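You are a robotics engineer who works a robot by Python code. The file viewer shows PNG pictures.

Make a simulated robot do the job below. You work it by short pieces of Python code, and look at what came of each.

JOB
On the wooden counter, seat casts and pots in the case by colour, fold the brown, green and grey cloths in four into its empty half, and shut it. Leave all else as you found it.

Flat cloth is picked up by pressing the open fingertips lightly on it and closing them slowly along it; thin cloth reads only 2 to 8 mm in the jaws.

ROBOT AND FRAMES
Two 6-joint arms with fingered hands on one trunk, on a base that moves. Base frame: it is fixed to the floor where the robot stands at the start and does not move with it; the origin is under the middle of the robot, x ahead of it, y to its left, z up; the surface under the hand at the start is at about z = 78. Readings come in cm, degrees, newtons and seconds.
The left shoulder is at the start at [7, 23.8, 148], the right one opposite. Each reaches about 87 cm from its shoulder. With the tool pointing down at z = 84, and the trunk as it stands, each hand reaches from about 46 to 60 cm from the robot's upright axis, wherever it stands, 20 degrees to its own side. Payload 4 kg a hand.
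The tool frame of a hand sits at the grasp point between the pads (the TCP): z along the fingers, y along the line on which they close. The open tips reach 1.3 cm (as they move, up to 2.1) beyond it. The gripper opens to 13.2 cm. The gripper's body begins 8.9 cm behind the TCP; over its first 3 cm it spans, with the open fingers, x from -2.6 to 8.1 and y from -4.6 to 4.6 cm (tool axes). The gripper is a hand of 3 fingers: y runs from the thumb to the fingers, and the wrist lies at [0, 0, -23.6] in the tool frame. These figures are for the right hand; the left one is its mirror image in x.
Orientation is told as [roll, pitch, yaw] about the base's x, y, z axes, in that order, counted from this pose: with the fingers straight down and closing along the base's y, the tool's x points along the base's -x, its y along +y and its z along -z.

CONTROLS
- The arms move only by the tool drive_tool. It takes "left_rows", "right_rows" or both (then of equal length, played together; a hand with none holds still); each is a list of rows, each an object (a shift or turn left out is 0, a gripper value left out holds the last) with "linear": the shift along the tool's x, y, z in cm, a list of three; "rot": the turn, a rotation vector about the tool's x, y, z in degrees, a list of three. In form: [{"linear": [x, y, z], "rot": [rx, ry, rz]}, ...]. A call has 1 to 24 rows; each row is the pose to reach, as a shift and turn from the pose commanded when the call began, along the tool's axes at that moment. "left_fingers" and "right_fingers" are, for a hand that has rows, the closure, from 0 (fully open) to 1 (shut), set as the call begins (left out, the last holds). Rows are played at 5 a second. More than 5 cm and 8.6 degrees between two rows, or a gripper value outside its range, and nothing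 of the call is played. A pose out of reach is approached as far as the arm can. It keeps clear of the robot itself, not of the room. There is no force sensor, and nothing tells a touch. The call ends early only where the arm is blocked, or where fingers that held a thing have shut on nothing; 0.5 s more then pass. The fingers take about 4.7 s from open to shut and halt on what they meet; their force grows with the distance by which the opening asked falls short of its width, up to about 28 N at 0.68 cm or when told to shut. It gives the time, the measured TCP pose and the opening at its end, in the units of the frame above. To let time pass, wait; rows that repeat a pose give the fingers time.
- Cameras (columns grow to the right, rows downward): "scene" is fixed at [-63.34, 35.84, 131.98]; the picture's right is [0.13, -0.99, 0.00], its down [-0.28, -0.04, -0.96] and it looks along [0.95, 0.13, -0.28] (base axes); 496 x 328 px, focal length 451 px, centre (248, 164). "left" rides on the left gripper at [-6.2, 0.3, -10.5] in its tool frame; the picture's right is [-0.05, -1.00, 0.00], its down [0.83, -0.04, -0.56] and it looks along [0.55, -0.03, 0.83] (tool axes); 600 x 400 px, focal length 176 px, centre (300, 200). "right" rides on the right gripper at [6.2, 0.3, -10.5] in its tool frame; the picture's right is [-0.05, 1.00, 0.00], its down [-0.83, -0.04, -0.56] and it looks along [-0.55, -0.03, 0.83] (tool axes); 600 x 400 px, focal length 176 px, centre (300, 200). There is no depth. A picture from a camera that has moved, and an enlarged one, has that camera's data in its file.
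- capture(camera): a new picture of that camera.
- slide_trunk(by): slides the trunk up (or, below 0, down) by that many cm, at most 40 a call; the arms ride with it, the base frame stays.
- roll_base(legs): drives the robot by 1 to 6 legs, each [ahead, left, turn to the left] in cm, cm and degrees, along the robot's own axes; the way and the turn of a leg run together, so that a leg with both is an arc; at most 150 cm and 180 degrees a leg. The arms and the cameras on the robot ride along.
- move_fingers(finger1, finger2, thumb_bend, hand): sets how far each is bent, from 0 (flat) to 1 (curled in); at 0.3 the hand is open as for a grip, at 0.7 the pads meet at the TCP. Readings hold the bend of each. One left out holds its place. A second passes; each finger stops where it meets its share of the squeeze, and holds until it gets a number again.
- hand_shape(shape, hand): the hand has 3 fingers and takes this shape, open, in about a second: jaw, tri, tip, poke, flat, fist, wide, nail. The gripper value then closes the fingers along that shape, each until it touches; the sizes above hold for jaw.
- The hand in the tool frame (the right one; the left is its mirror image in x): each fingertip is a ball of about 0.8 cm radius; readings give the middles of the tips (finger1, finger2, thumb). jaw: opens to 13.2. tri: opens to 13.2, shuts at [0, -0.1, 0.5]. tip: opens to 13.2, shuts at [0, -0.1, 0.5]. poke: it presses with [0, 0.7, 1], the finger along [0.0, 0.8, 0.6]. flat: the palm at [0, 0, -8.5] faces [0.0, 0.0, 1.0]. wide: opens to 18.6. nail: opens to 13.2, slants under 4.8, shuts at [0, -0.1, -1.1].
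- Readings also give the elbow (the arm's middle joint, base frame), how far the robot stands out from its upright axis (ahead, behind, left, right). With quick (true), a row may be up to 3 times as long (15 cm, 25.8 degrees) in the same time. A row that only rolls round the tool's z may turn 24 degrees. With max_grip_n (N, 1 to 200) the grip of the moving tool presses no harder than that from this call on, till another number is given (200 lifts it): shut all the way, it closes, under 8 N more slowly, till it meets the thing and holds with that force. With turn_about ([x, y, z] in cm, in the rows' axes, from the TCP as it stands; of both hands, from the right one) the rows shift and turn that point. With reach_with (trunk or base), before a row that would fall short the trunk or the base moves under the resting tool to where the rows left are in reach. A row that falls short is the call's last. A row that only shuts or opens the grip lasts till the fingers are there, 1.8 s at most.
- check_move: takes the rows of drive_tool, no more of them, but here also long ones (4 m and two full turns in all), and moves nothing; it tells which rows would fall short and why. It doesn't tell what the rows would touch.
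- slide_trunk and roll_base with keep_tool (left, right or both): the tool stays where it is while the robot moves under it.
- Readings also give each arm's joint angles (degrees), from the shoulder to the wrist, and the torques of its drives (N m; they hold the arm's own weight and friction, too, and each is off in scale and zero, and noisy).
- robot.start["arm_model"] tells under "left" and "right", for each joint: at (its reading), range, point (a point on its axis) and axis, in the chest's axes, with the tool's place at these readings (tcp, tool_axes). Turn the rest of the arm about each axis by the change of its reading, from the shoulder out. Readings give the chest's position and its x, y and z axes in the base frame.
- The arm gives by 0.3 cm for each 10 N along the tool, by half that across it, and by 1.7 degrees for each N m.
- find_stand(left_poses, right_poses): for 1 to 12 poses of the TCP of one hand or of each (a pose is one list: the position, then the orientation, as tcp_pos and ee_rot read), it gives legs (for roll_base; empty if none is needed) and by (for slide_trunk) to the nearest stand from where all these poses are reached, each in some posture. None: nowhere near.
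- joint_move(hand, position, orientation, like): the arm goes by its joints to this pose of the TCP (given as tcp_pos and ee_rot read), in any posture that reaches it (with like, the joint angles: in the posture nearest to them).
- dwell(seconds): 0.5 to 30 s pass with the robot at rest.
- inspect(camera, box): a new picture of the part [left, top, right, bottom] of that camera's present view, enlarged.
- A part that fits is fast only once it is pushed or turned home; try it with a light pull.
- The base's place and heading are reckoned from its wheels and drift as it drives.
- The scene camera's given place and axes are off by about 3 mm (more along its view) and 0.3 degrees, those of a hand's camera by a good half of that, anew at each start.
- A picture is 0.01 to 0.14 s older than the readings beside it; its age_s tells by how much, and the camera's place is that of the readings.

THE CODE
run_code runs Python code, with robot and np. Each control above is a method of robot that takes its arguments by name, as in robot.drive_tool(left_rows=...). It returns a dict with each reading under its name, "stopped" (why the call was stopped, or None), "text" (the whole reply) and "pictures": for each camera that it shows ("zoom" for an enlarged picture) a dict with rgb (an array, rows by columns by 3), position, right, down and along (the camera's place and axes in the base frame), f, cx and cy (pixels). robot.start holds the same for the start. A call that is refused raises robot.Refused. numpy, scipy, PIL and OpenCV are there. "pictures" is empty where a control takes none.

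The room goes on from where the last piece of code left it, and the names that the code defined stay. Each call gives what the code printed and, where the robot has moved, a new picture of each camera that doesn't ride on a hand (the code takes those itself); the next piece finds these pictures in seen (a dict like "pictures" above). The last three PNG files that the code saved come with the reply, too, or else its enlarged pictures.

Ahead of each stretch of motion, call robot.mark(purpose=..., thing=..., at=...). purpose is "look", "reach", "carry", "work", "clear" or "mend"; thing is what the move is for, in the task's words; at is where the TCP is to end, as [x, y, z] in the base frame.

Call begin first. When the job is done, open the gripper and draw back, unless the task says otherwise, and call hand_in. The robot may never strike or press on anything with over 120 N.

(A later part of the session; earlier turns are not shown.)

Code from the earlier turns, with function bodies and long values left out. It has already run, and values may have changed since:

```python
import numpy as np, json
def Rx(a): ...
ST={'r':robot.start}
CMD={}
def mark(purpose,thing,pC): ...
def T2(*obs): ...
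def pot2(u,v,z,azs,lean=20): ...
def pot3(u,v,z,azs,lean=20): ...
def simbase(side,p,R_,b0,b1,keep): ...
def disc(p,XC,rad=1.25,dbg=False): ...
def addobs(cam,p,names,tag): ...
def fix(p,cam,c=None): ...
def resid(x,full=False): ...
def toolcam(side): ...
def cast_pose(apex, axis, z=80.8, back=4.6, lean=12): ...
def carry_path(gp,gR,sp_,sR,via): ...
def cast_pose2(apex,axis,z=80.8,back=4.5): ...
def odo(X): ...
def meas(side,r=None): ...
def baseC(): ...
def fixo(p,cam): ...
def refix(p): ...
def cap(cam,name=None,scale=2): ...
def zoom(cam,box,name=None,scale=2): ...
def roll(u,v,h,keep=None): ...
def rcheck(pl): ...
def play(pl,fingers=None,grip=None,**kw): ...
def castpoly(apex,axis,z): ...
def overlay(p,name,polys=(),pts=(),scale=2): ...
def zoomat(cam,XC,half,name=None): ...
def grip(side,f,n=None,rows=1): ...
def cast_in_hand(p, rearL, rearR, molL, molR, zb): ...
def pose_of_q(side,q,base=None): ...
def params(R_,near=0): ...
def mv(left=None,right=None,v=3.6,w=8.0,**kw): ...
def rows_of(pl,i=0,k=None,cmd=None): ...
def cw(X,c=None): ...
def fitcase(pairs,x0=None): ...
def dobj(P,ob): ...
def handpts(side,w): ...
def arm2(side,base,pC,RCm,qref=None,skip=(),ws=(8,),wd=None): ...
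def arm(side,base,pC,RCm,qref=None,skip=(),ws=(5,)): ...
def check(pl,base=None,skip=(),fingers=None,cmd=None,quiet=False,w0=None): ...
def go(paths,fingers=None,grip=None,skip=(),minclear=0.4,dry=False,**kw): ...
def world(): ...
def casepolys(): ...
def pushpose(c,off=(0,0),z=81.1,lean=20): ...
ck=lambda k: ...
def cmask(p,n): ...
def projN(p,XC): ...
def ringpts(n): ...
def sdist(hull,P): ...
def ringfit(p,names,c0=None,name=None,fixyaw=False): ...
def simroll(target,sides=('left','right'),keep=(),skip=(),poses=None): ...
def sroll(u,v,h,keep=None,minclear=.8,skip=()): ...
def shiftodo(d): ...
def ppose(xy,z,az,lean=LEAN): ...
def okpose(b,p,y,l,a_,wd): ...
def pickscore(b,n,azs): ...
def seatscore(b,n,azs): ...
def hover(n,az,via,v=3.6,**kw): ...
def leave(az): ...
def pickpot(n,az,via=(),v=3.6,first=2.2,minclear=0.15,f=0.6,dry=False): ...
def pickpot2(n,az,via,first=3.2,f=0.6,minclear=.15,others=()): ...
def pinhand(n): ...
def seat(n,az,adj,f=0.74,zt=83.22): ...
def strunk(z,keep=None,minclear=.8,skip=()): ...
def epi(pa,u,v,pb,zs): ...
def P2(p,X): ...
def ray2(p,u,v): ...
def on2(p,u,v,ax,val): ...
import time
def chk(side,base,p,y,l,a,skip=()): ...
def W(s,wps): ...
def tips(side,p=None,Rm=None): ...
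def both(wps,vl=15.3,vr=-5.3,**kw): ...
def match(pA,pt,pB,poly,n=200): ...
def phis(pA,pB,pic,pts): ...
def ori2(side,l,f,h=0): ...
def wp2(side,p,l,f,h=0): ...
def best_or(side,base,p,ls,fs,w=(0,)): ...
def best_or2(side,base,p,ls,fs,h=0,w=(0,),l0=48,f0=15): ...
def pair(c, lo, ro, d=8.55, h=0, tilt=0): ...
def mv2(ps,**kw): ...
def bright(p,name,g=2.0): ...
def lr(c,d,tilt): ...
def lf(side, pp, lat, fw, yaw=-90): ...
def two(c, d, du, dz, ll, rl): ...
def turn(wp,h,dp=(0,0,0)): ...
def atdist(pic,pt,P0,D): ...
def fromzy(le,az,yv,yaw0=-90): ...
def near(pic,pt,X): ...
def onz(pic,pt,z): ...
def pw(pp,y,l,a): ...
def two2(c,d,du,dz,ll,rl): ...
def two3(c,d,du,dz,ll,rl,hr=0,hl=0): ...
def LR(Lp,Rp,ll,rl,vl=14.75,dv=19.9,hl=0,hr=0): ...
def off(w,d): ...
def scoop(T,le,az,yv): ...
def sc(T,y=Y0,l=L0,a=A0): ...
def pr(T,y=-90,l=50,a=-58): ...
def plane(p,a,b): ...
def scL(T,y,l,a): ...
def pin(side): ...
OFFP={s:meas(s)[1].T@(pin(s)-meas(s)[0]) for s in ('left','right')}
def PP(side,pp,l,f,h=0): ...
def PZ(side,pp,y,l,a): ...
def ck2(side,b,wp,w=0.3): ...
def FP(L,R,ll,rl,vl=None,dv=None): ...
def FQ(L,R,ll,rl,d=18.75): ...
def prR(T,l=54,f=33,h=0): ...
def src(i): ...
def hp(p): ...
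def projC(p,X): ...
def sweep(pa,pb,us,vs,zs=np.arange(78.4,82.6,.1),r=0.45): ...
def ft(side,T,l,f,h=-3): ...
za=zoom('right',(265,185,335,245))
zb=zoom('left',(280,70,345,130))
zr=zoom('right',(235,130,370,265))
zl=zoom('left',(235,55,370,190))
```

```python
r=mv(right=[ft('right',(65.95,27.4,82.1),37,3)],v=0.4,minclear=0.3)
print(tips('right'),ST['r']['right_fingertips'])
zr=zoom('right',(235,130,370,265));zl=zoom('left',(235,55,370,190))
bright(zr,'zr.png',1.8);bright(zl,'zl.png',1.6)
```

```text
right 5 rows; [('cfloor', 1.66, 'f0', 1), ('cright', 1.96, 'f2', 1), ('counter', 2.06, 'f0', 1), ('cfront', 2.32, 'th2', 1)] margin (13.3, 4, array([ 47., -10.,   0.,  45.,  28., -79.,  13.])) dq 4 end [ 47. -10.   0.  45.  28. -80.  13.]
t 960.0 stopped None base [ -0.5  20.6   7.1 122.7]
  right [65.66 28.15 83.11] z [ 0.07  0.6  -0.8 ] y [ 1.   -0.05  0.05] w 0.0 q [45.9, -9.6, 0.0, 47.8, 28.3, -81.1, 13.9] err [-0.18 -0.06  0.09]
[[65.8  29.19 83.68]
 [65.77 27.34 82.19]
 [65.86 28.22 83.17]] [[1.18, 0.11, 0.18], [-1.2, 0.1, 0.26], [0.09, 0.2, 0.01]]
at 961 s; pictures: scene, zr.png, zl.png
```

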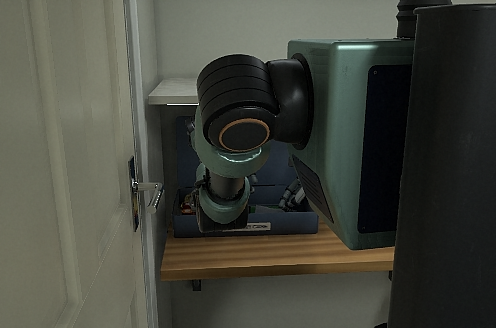

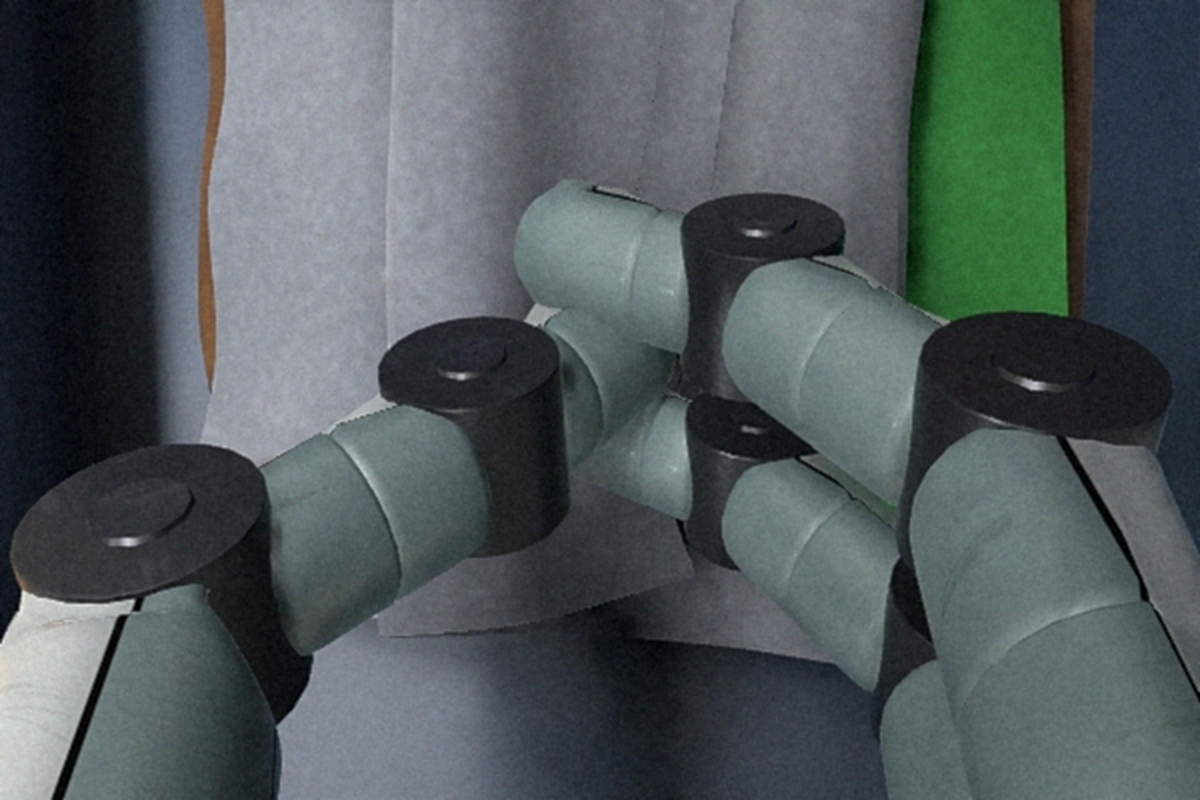

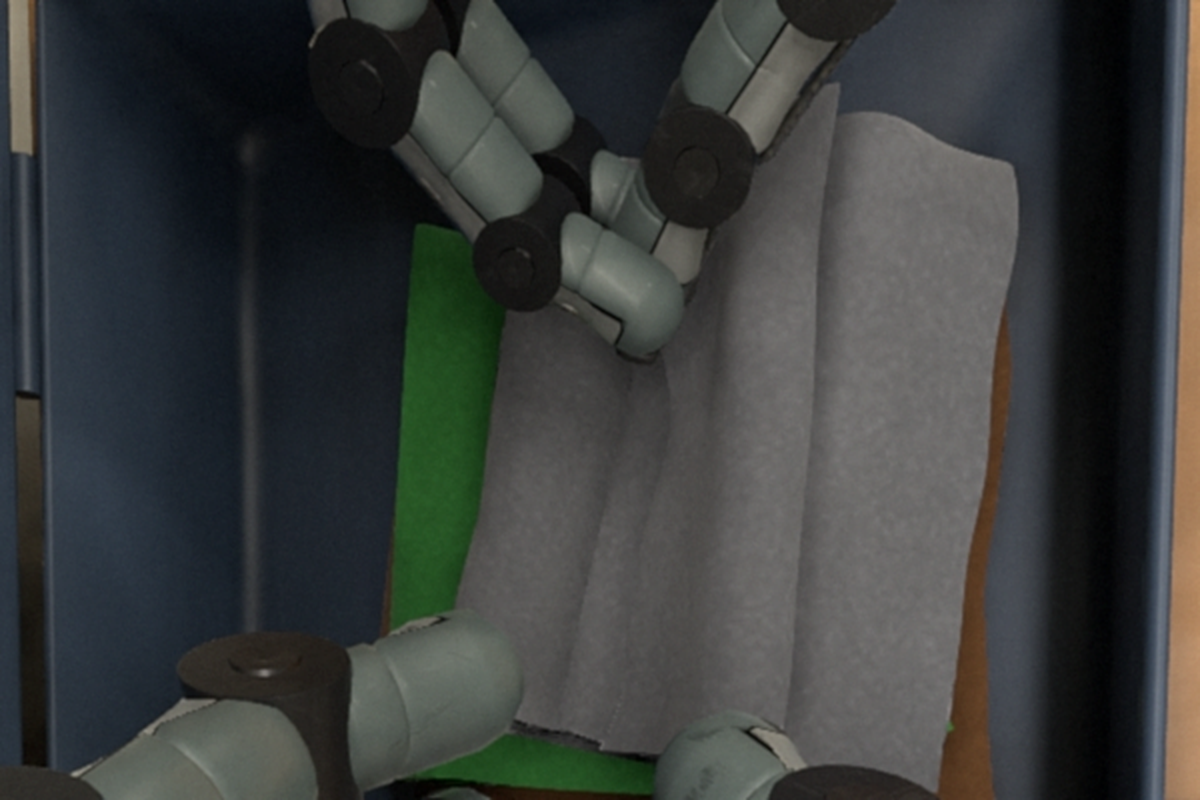

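```python
print('fold zl',[on2(zl,*p,2,80.3)[:2].round(1) for p in [(505,312),(493,420),(480,510),(462,590)]])
print('fold zr',[on2(zr,*p,2,80.3)[:2].round(1) for p in [(922,5),(912,100),(905,250)]])
print('inner zl',[on2(zl,*p,2,79.5)[:2].round(1) for p in [(630,380),(603,480),(585,600),(568,720)]],'zr',[on2(zr,*p,2,79.5)[:2].round(1) for p in [(738,5),(716,170)]])
print('tail',on2(zl,1013,165,2,79),on2(zl,937,785,2,79.2))
b=baseC()
for c,l,f,h in (((69.9,31,80.8),38,16,-8),((69,31,84),40,12,-6),((66,31,88.5),42,8,-3),((66,31,88.5),45,12,-3),((70,31,86),42,14,-3),((72.8,31,81.3),40,24,-3),((73.5,31,81),40,27,-3)):
    print(c,l,f,ck2('right',b,wp2('right',c,l,f,h),1.0))
for p,l,f in (((62,41,93),30,40),((61,41,94),30,45),((63,42,94),25,45),((60,41,92),30,35),((64,42,95),25,50)):
    print(p,l,f,ck2('left',b,wp2('left',p,l,f,-3),1.5))
print(OFFP)
```

```text
fold zl [array([70. , 27.5]), array([70.3, 29.8]), array([70.7, 31.8]), array([71.2, 33.6])]
fold zr [array([71.3, 33.3]), array([71. , 31.9]), array([70.7, 29.7])]
inner zl [array([67.4, 29.1]), array([68. , 31.2]), array([68.4, 33.9]), array([68.9, 36.5])] zr [array([68.8, 33.9]), array([68.2, 31.3])]
tail [59.59 26.05 79.  ] [60.84 38.12 79.2 ]
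(69.9, 31, 80.8) 38 16 (9.2, 'cfloor', 0.85, 'th0')
(69, 31, 84) 40 12 (11.1, 'cfloor', 3.95, 'f0')
(66, 31, 88.5) 42 8 (9.0, 'shelf', 5.5, 'wrist')
(66, 31, 88.5) 45 12 (7.9, 'cfront', 5.77, 'th1')
(70, 31, 86) 42 14 (12.3, 'lid', 5.88, 'f2')
(72.8, 31, 81.3) 40 24 (0.5, 'cfloor', 1.2, 'th0')
(73.5, 31, 81) 40 27 (-2.8, 'cfloor', 0.85, 'th0')
(62, 41, 93) 30 40 (27.8, 'handle', 0.78, 'fore')
(61, 41, 94) 30 45 (28.9, 'handle', 0.52, 'fore')
(63, 42, 94) 25 45 (27.0, 'handle', 1.37, 'fore')
(60, 41, 92) 30 35 (25.1, 'handle', 0.8, 'fore')
(64, 42, 95) 25 50 (27.2, 'handle', 1.3, 'fore')
{'left': array([ 0.01, -0.86,  0.35]), 'right': array([-0.03, -0.07,  0.48])}
at 961 s; pictures: none, as the robot has not moved
```

```python
def fo(T,l,f,h,w):  # pose from the lower fingertip, hand open by w
    fr=np.array([-1.25,0.8+w/2,0.52]);R_=ori2('right',l,f,h)
    return wp2('right',np.array(T,float)-R_@fr,l,f,h)
for p,l,f in (((63,39.5,92),28,32),((62.5,39.5,92.5),28,35),((63,40,92),27,32)):
    print(p,l,f,ck2('left',b,wp2('left',p,l,f,-3),1.5))
Rw=[fo((68.6,28.3,83.6),37,9,-5,0.6),fo((71.6,29.9,83.0),38,17,-8,1.4)]
Lw=[wp2('left',(63,39.5,92),28,32,-3)]
r=mv(left=Lw,right=Rw,v=1.8,fingers={'right':1-1.4/13.2},minclear=0.8)
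print(tips('right'),ST['r']['right_fingertips'])
zr1,zl1=zr,zl
zr=zoom('right',(235,120,370,255));zl=zoom('left',(235,70,370,205))
bright(zr,'zr.png',1.8);bright(zl,'zl.png',1.6)
```

```text
(63, 39.5, 92) 28 32 (23.3, 'led', 1.29, 'wrist')
(62.5, 39.5, 92.5) 28 35 (23.6, 'led', 1.39, 'wrist')
(63, 40, 92) 27 32 (23.5, 'led', 1.13, 'wrist')
Traceback (most recent call last):
  File "code508", line 9, in <module>
    r=mv(left=Lw,right=Rw,v=1.8,fingers={'right':1-1.4/13.2},minclear=0.8)
  File "code33", line 28, in mv
    r=go({s:W(s,x) for s,x in wp.items()},v=v,w=w,**kw)
  File "code41", line 86, in go
    pl=plan(paths,**kw);ok=check(pl,skip=skip,fingers=fingers);t=rcheck(pl)
  File "code8", line 32, in plan
    pos=np.array([np.interp(tc,tk,[p[0][k] for p in P[s]]) for k in range(3)]).T
                  ~~~~~~~~~^^^^^^^^^^^^^^^^^^^^^^^^^^^^^^^
ValueError: fp and xp are not of the same length.
at 961 s; pictures: none, as the robot has not moved
```

```python
Lw=[wp2('left',(63.4,39,91.3),29,28,-3),wp2('left',(63,39.5,92),28,33,-3)]
mark('mend','grey cloth',Rw[-1][0])
r=mv(left=Lw,right=Rw,v=1.8,fingers={'right':1-1.4/13.2},minclear=0.8)
print(tips('right'),ST['r']['right_fingertips'])
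zr1,zl1=zr,zl
zr=zoom('right',(235,120,370,255));zl=zoom('left',(235,90,370,225))
bright(zr,'zr.png',1.8);bright(zl,'zl.png',1.6)
```

```text
left 5 rows; [('led', 1.47, 'wrist', 4), ('shelf', 1.84, 'wrist', 3), ('handle', 2.73, 'elbow', 2)] margin (22.1, 1, array([ 39.,  -1.,   0.,  73.,  33., -93.,  -9.])) dq 4 end [ 33.   0.   0.  85.  33. -90. -10.]
right 5 rows; [] margin (6.9, 5, array([ 45., -13.,   0.,  48.,  22., -65.,  12.])) dq 6 end [ 45. -13.   0.  48.  22. -65.  12.]
t 962.3 stopped None base [ -0.5  20.6   7.1 122.7]
  left [62.9  39.42 92.04] z [ 0.45 -0.49 -0.74] y [ 0.84 -0.05  0.54] w 1.48 q [32.8, 0.0, 0.0, 85.6, 33.0, -90.5, -9.8] err [-0.1  -0.08  0.04]
  right [69.78 30.79 83.8 ] z [ 0.31  0.58 -0.76] y [ 0.95 -0.13  0.29] w 1.62 q [44.1, -13.3, 0.0, 49.7, 21.2, -66.6, 12.4] err [-0.15 -0.02  0.11]
[[71.28 31.93 84.51]
 [71.45 29.96 83.14]
 [68.29 31.29 82.89]] [[1.24, 1.48, 0.59], [-1.17, 1.51, 0.54], [-0.03, -1.74, 0.51]]
at 962 s; pictures: scene, zr.png, zl.png
```

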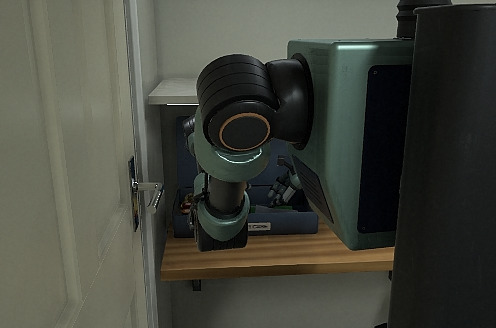

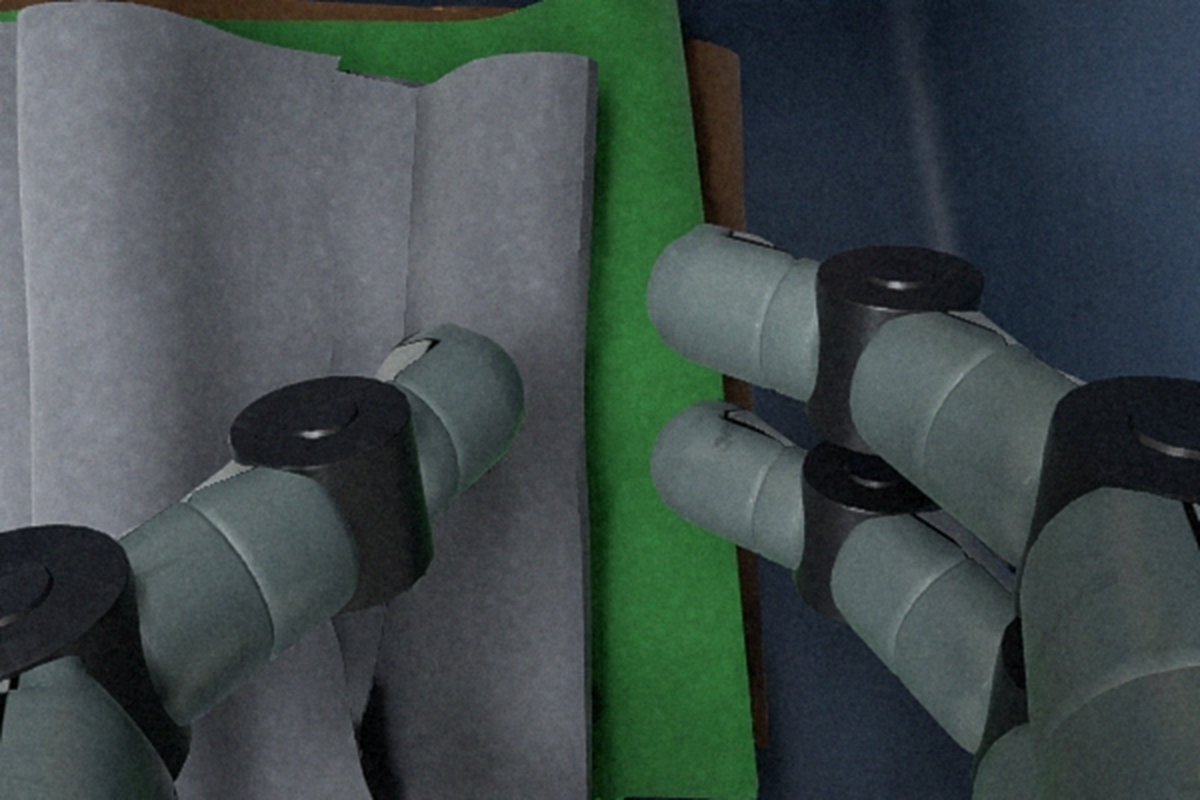

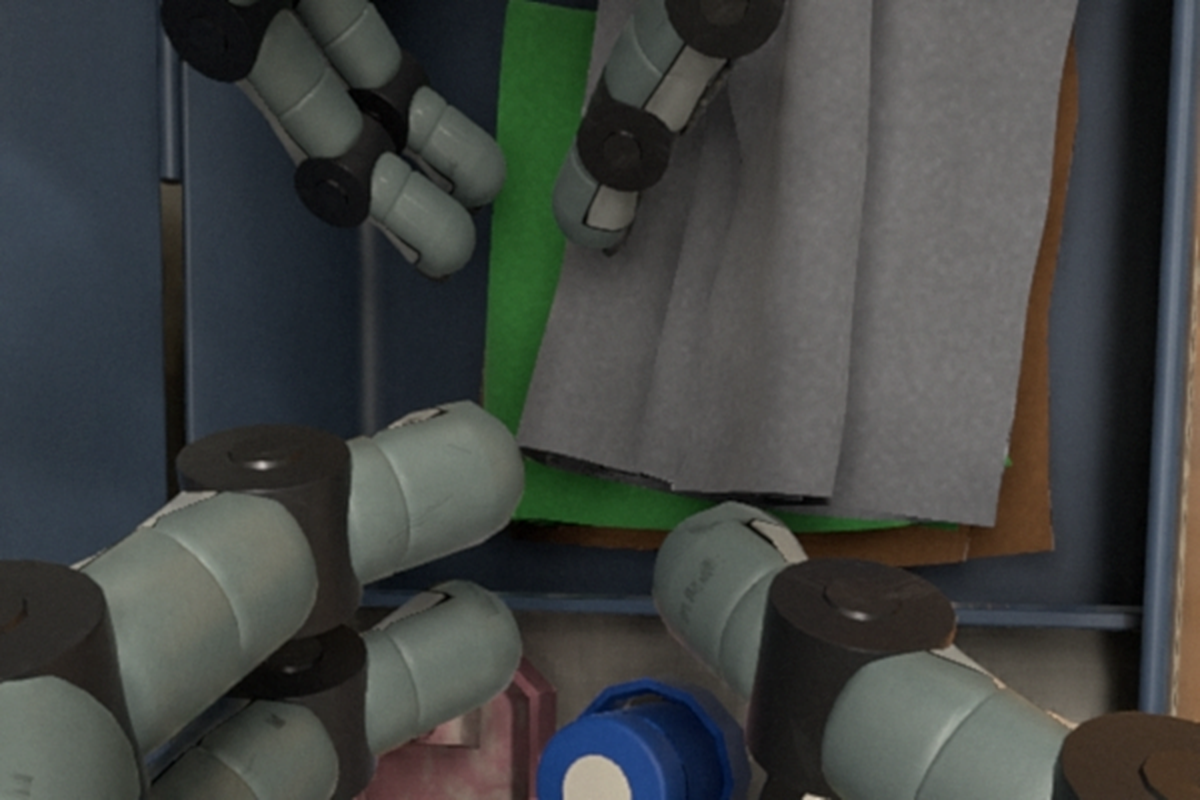

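```python
print('fold left top',T2((zr,588,56),(zl,521,443)),'inner corner',T2((zr,415,87),(zl,642,480)),'top corner',T2((zr,338,57),(zl,671,488)))
for z in (79.5,80,80.5,81):
    print(z,'zr',[on2(zr,*p,2,z)[:2].round(1) for p in [(590,300),(585,450),(588,600)]],'zl',[on2(zl,*p,2,z)[:2].round(1) for p in [(548,320),(563,265),(590,70)]])
for z in (79.3,79.6):
    print('inner',z,[on2(zr,*p,2,z)[:2].round(1) for p in [(408,280),(404,340),(384,620)]],[on2(zl,*p,2,z)[:2].round(1) for p in [(668,310),(682,250),(697,170)]])
for z in (79.5,80,80.5,81):
    print('green',z,on2(zr,722,385,2,z)[:2].round(1),on2(zl,490,260,2,z)[:2].round(1))
```

```text
fold left top (array([71.48, 36.18, 81.3 ]), [0.2, 0.2]) inner corner (array([69.4 , 36.96, 78.87]), [0.14, 0.14]) top corner (array([68.22, 37.24, 79.52]), [0.1, 0.1])
79.5 zr [array([71.6, 33.1]), array([71.1, 30.7]), array([70.7, 28.4])] zl [array([71.7, 32.8]), array([71.2, 31.5]), array([70.4, 26.9])]
80 zr [array([71.5, 33. ]), array([71. , 30.7]), array([70.6, 28.5])] zl [array([71.3, 32.9]), array([70.9, 31.7]), array([70.1, 27.2])]
80.5 zr [array([71.3, 32.9]), array([70.8, 30.7]), array([70.5, 28.5])] zl [array([71. , 33.1]), array([70.6, 31.8]), array([69.8, 27.5])]
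81 zr [array([71.1, 32.8]), array([70.7, 30.7]), array([70.3, 28.5])] zl [array([70.7, 33.2]), array([70.2, 32. ]), array([69.5, 27.8])]
inner 79.3 [array([68.8, 33.8]), array([68.6, 32.9]), array([67.6, 28.7])] [array([68.3, 32.9]), array([68. , 31.6]), array([67.6, 29.8])]
inner 79.6 [array([68.8, 33.7]), array([68.6, 32.8]), array([67.6, 28.7])] [array([68.2, 33. ]), array([67.8, 31.7]), array([67.5, 29.9])]
green 79.5 [73.6 31.4] [73.5 31. ]
green 80 [73.4 31.4] [73.1 31.2]
green 80.5 [73.2 31.3] [72.7 31.4]
green 81 [72.9 31.3] [72.4 31.6]
at 962 s; pictures: none, as the robot has not moved
```

```python
p0,R0m=CMD['right']
cur=Rw[-1]
d=np.array([68.85,31.2,80.15])-tips('right')[2]
A=off(cur,d+[0,0,0.9]);B=off(cur,d)
print(ck2('right',baseC(),B,1.4))
r=mv(right=[A,B],v=[1.2,0.5],minclear=0.3)
print(tips('right'),ST['r']['right_fingertips'])
zr=zoom('right',(235,120,370,255));zl=zoom('left',(235,60,370,195))
bright(zr,'zr.png',1.8);bright(zl,'zl.png',1.6)
```

```text
(10.4, 'cfloor', 0.92, 'th0')
right 5 rows; [('cfloor', 0.89, 'th0', 5), ('counter', 1.29, 'th0', 5), ('cright', 2.69, 'palm', 5)] margin (7.4, 1, array([ 45., -13.,   0.,  47.,  22., -65.,  12.])) dq 5 end [ 47. -12.   0.  38.  24. -59.   9.]
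t 963.6 stopped None base [ -0.5  20.6   7.1 122.7]
  right [70.38 30.72 81.08] z [ 0.31  0.58 -0.76] y [ 0.95 -0.13  0.29] w 1.62 q [46.6, -12.4, 0.0, 40.4, 23.7, -60.4, 9.2] err [-0.11 -0.    0.13]
[[71.89 31.86 81.79]
 [72.06 29.88 80.42]
 [68.9  31.21 80.17]] [[1.24, 1.48, 0.59], [-1.17, 1.51, 0.54], [-0.03, -1.74, 0.51]]
at 964 s; pictures: scene, zr.png, zl.png
```

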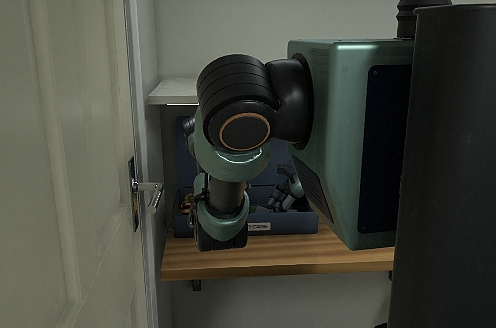

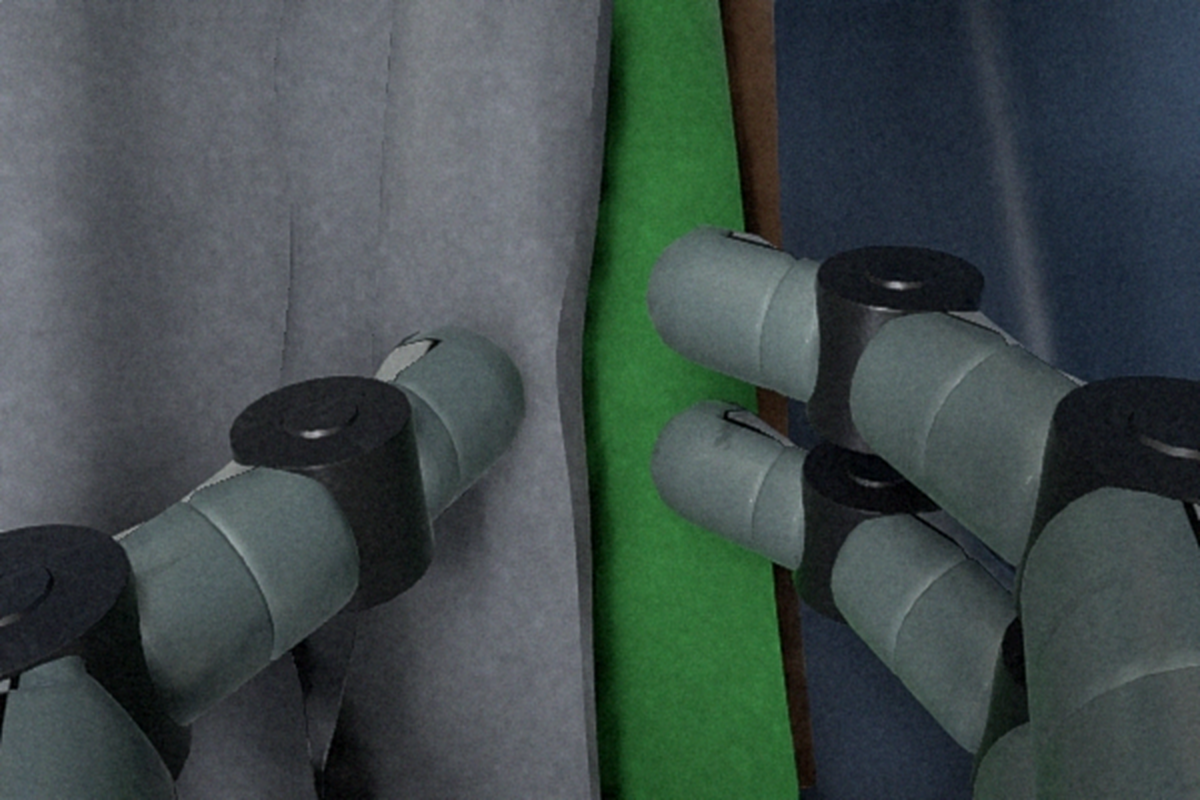

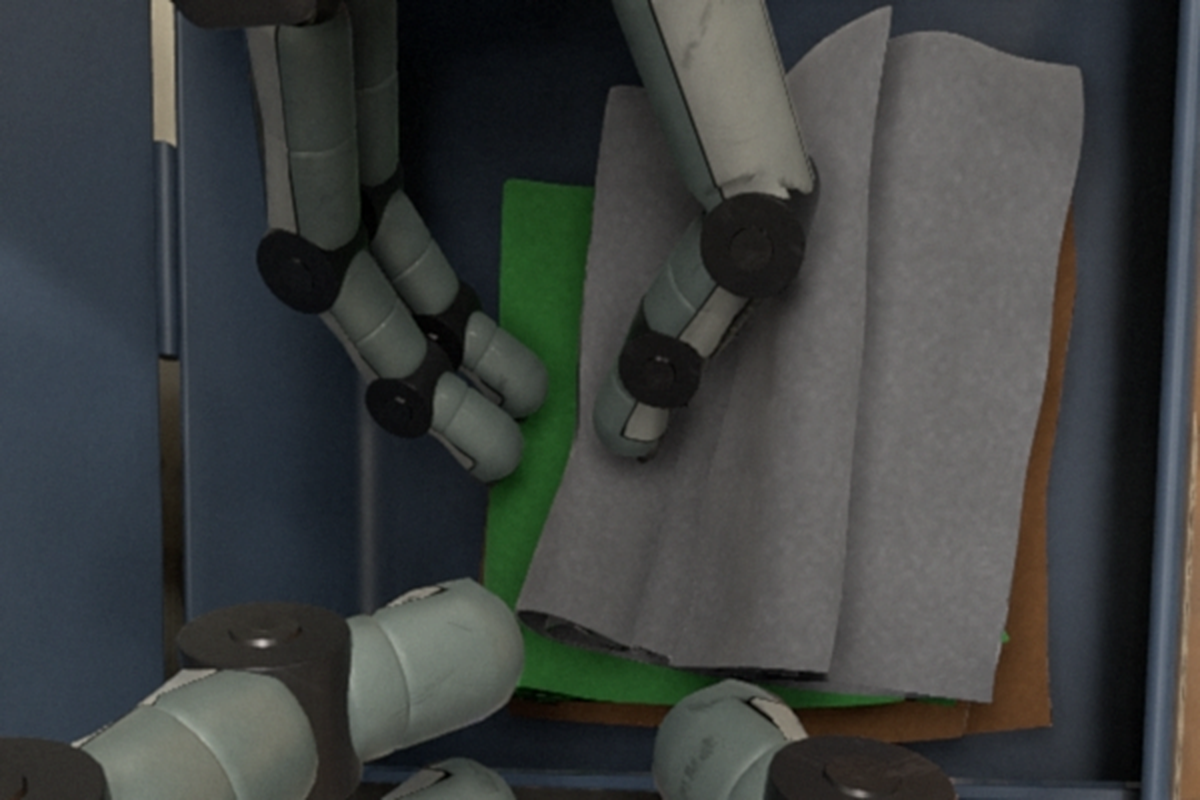

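```python
C_=off(B,[0.5,-0.07,-0.25])
r=mv(right=[off(B,[0.2,-0.03,-0.22]),C_],v=0.25,fingers={'right':1.0},grip=200,minclear=0.3)
time.sleep(0.5)
print(tips('right'),ST['r']['right_fingertips'])
zr=zoom('right',(235,120,370,255));zl=zoom('left',(235,60,370,195))
bright(zr,'zr.png',1.8);bright(zl,'zl.png',1.6)
```

```text
right 4 rows; [('cfloor', 0.66, 'f0', 4), ('counter', 1.06, 'f0', 4), ('cright', 2.47, 'palm', 4)] margin (10.6, 1, array([ 48., -12.,   0.,  38.,  24., -59.,   8.])) dq 5 end [ 50. -12.   0.  34.  26. -57.   7.]
t 964.9 stopped None base [ -0.5  20.6   7.1 122.7]
  right [70.88 30.63 80.85] z [ 0.31  0.58 -0.76] y [ 0.95 -0.13  0.29] w 0.0 q [48.5, -12.0, 0.0, 36.7, 24.8, -58.7, 8.3] err [-0.11 -0.02  0.15]
[[71.16 31.95 81.17]
 [71.76 29.95 79.82]
 [70.28 31.06 80.13]] [[1.24, 0.19, 0.61], [-1.21, 0.63, 0.67], [-0.04, -0.83, 0.61]]
at 965 s; pictures: scene, zr.png, zl.png
```

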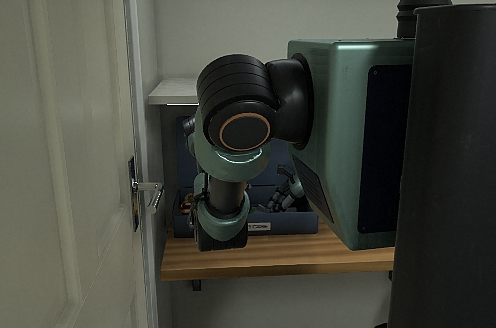

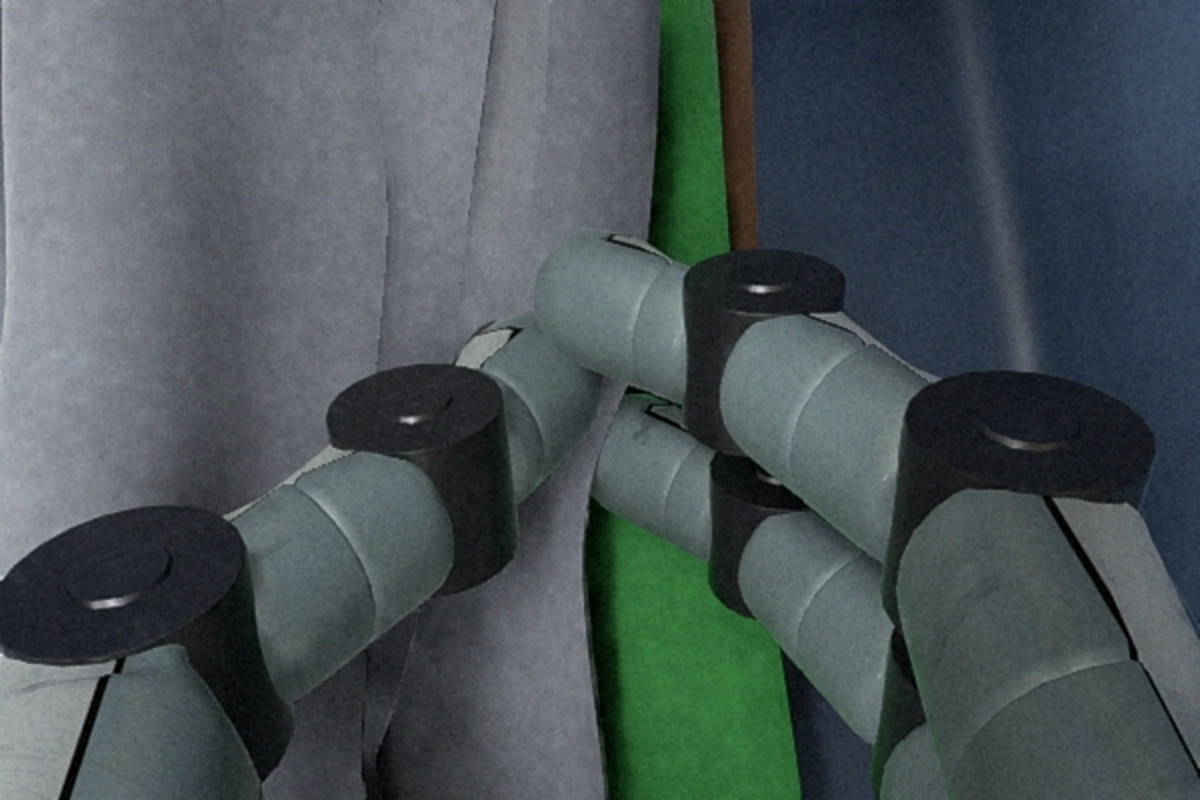

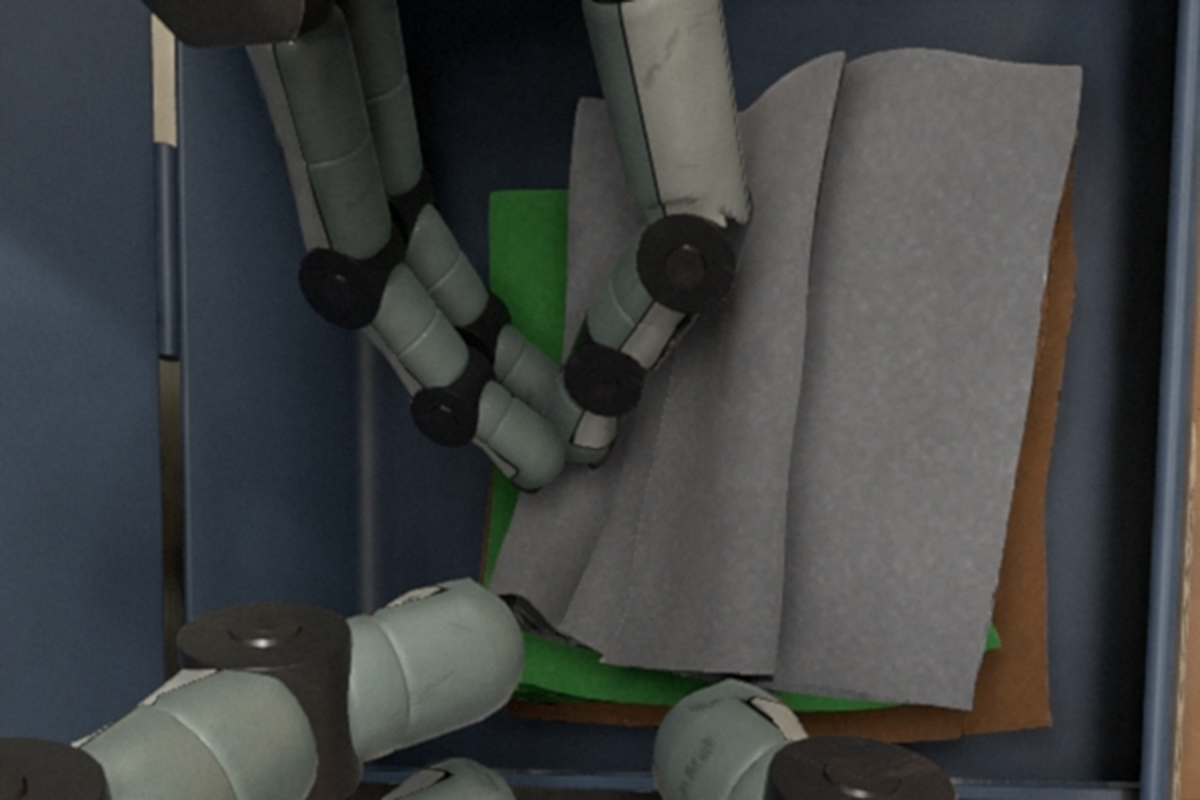

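```python
def pr_(c,l,f,h):  # pinch point between thumb and lower finger
    R_=ori2('right',l,f,h);return wp2('right',np.array(c,float)-R_@np.array([-0.6,-0.1,0.6]),l,f,h)
print(C_,pr_((71.1,30.5,79.85),38,17,-8))
r=mv(right=[pr_((71.0,30.5,80.8),38,17,-8),pr_((70.3,30.5,82.8),39,14,-7)],v=0.7,minclear=0.3)
print(tips('right'),ST['r']['right_fingertips'])
zr=zoom('right',(215,100,385,270));zl=zoom('left',(235,60,370,195))
bright(zr,'zr.png',1.8);bright(zl,'zl.png',1.6)
```

```text
(array([70.99, 30.65, 80.7 ]), np.float64(-92.10830317415343), np.float64(41.09868919684659), np.float64(61.483210202198755)) (array([70.97, 30.62, 80.68]), np.float64(-92.10830317415343), np.float64(41.09868919684659), np.float64(61.483210202198755))
right 6 rows; [('cfloor', 0.85, 'f0', 1), ('counter', 1.25, 'f0', 1), ('cright', 2.6, 'palm', 1)] margin (10.8, 2, array([ 48., -12.,   0.,  37.,  25., -59.,   9.])) dq 5 end [ 49. -12.   0.  41.  26. -65.  10.]
t 966.7 stopped None base [ -0.5  20.6   7.1 122.7]
  right [70.06 30.63 83.72] z [ 0.26  0.6  -0.75] y [ 0.96 -0.12  0.24] w 0.0 q [47.9, -11.7, 0.0, 43.0, 26.0, -66.8, 10.8] err [-0.15  0.03  0.08]
[[69.69 31.87 84.13]
 [70.74 30.11 82.54]
 [69.66 31.01 83.34]] [[1.25, -0.4, 0.34], [-1.17, 0.44, 0.75], [0.09, -0.52, 0.41]]
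at 967 s; pictures: scene, zr.png, zl.png
```

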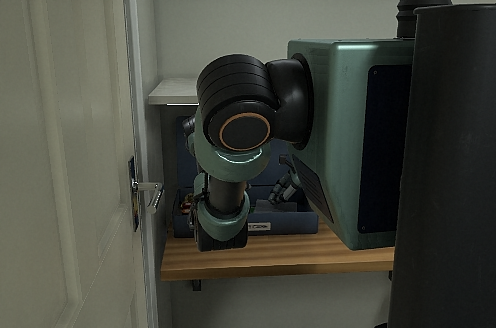

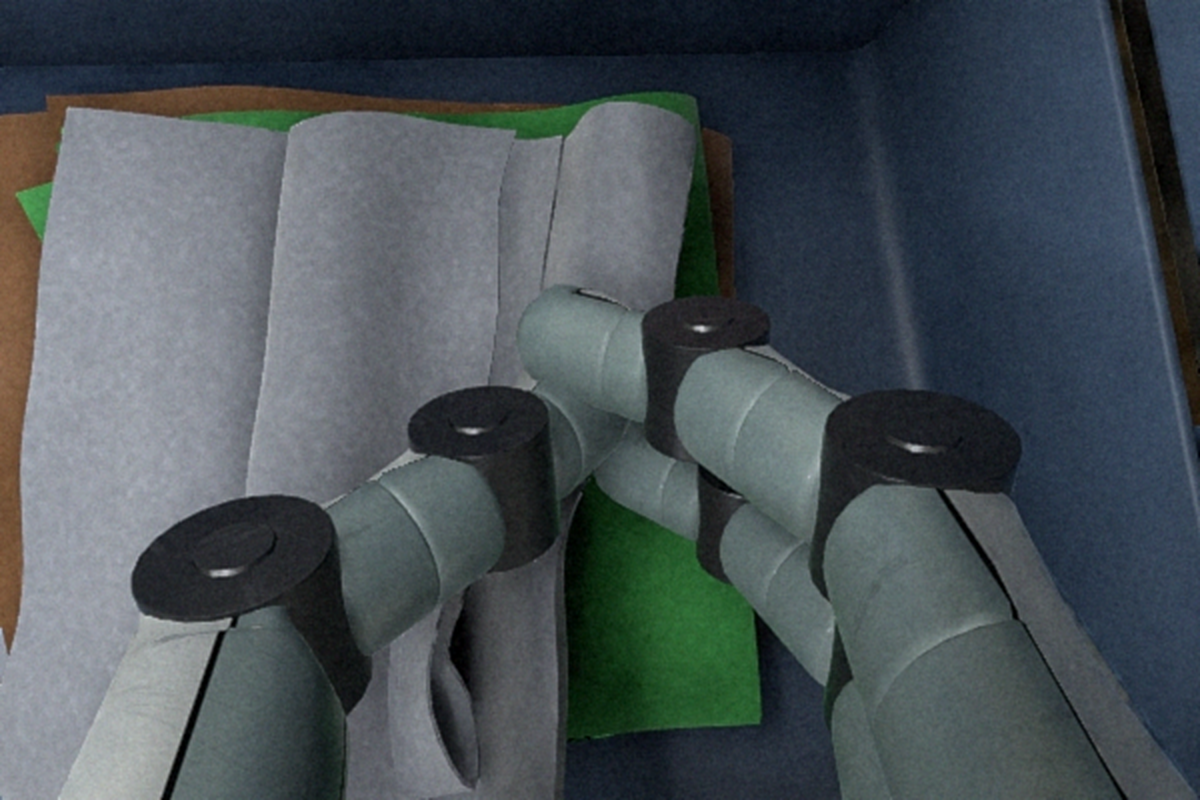

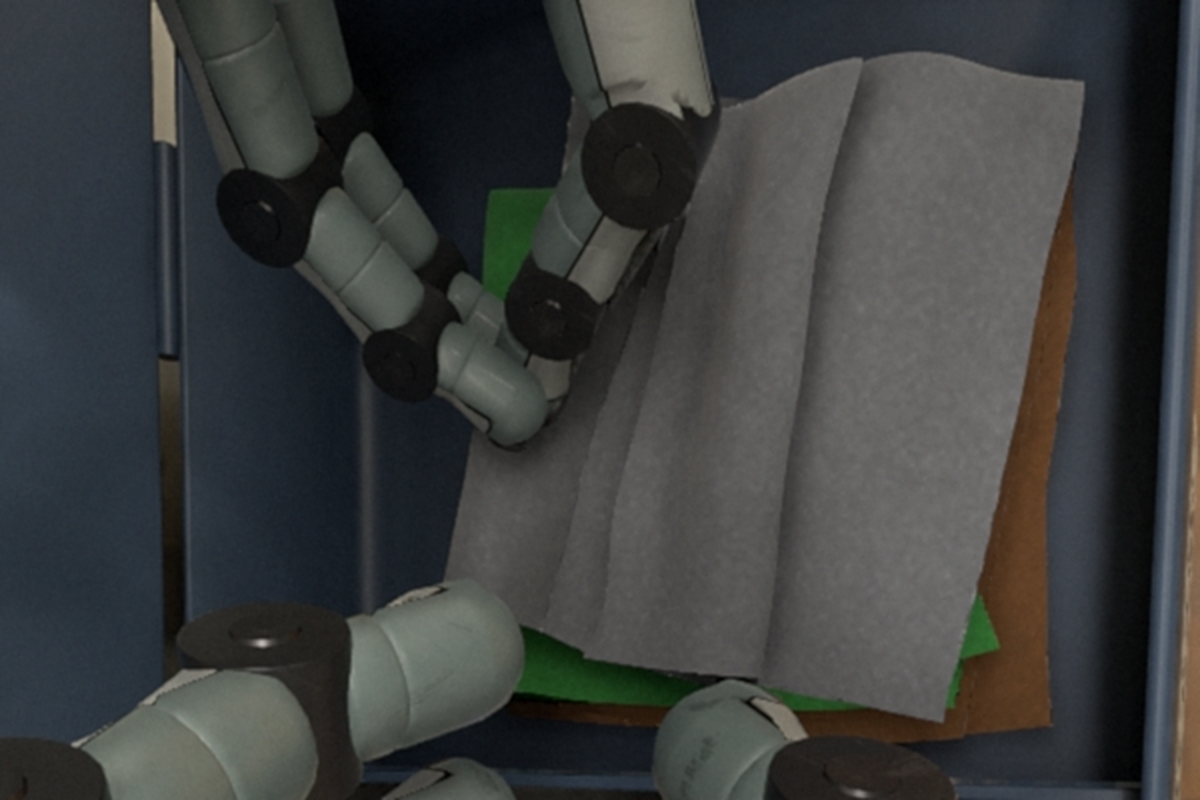

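```python
Rw=[pr_((69.0,30.5,85.3),40,11,-3),pr_((66.8,30.5,87.6),41,8,1)]
r=mv(right=Rw,v=1.0,minclear=0.3)
time.sleep(0.5)
print(tips('right'),ST['r']['right_fingertips'])
zr=zoom('right',(200,110,390,300));zl=zoom('left',(235,50,380,205))
bright(zr,'zr.png',1.8);bright(zl,'zl.png',1.6)
```

```text
right 7 rows; [] margin (11.3, 1, array([ 49., -12.,   0.,  41.,  26., -66.,  10.])) dq 4 end [ 49. -11.   0.  49.  31. -82.  10.]
t 968.7 stopped None base [ -0.5  20.6   7.1 122.7]
  right [66.66 30.52 88.54] z [ 0.09  0.66 -0.75] y [0.99 0.02 0.14] w 0.0 q [48.3, -10.9, 0.0, 51.0, 30.9, -83.1, 10.9] err [-0.12 -0.04  0.09]
[[66.16 31.68 89.04]
 [67.28 30.14 87.28]
 [66.34 30.77 88.17]] [[1.25, -0.4, 0.34], [-1.17, 0.44, 0.75], [-0.02, -0.36, 0.41]]
at 969 s; pictures: scene, zr.png, zl.png
```

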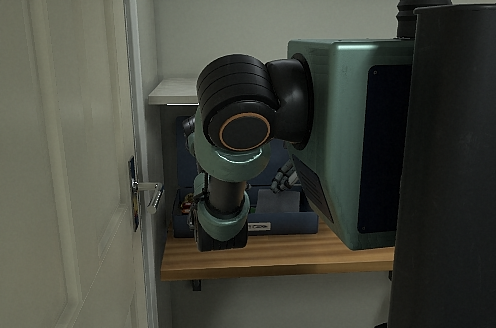

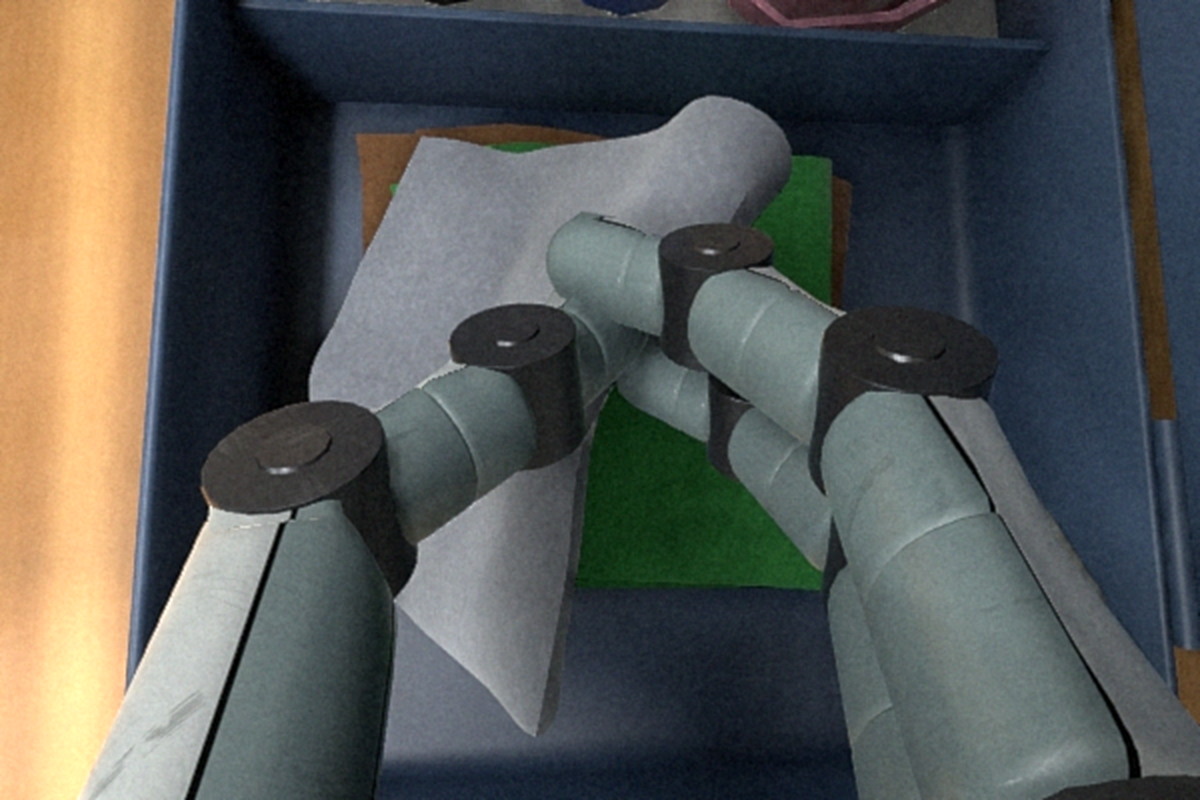

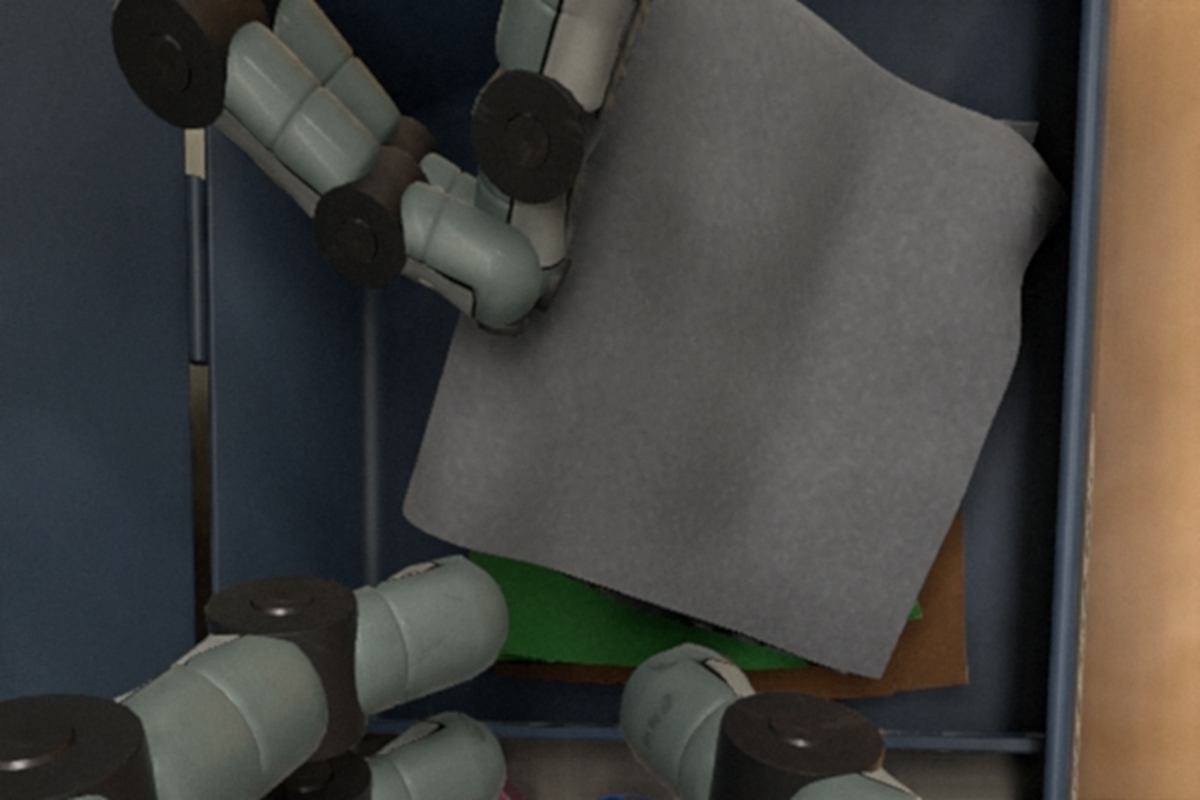

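```python
pL=cap('left');pR=cap('right');bright(pL,'l.png',1.6)
zs=zoom('scene',(230,160,330,235));bright(zs,'zs.png',2.2)
print('left end',T2((zr,775,125),(zl,405,514)))
print('left front corner',T2((zr,421,138),(zl,881,678)))
```

```text
left end (array([70.1 , 35.17, 86.84]), [0.08, 0.08])
left front corner (array([61.86, 38.64, 78.4 ]), [0.12, 0.12])
at 969 s; pictures: l.png, zs.png
```

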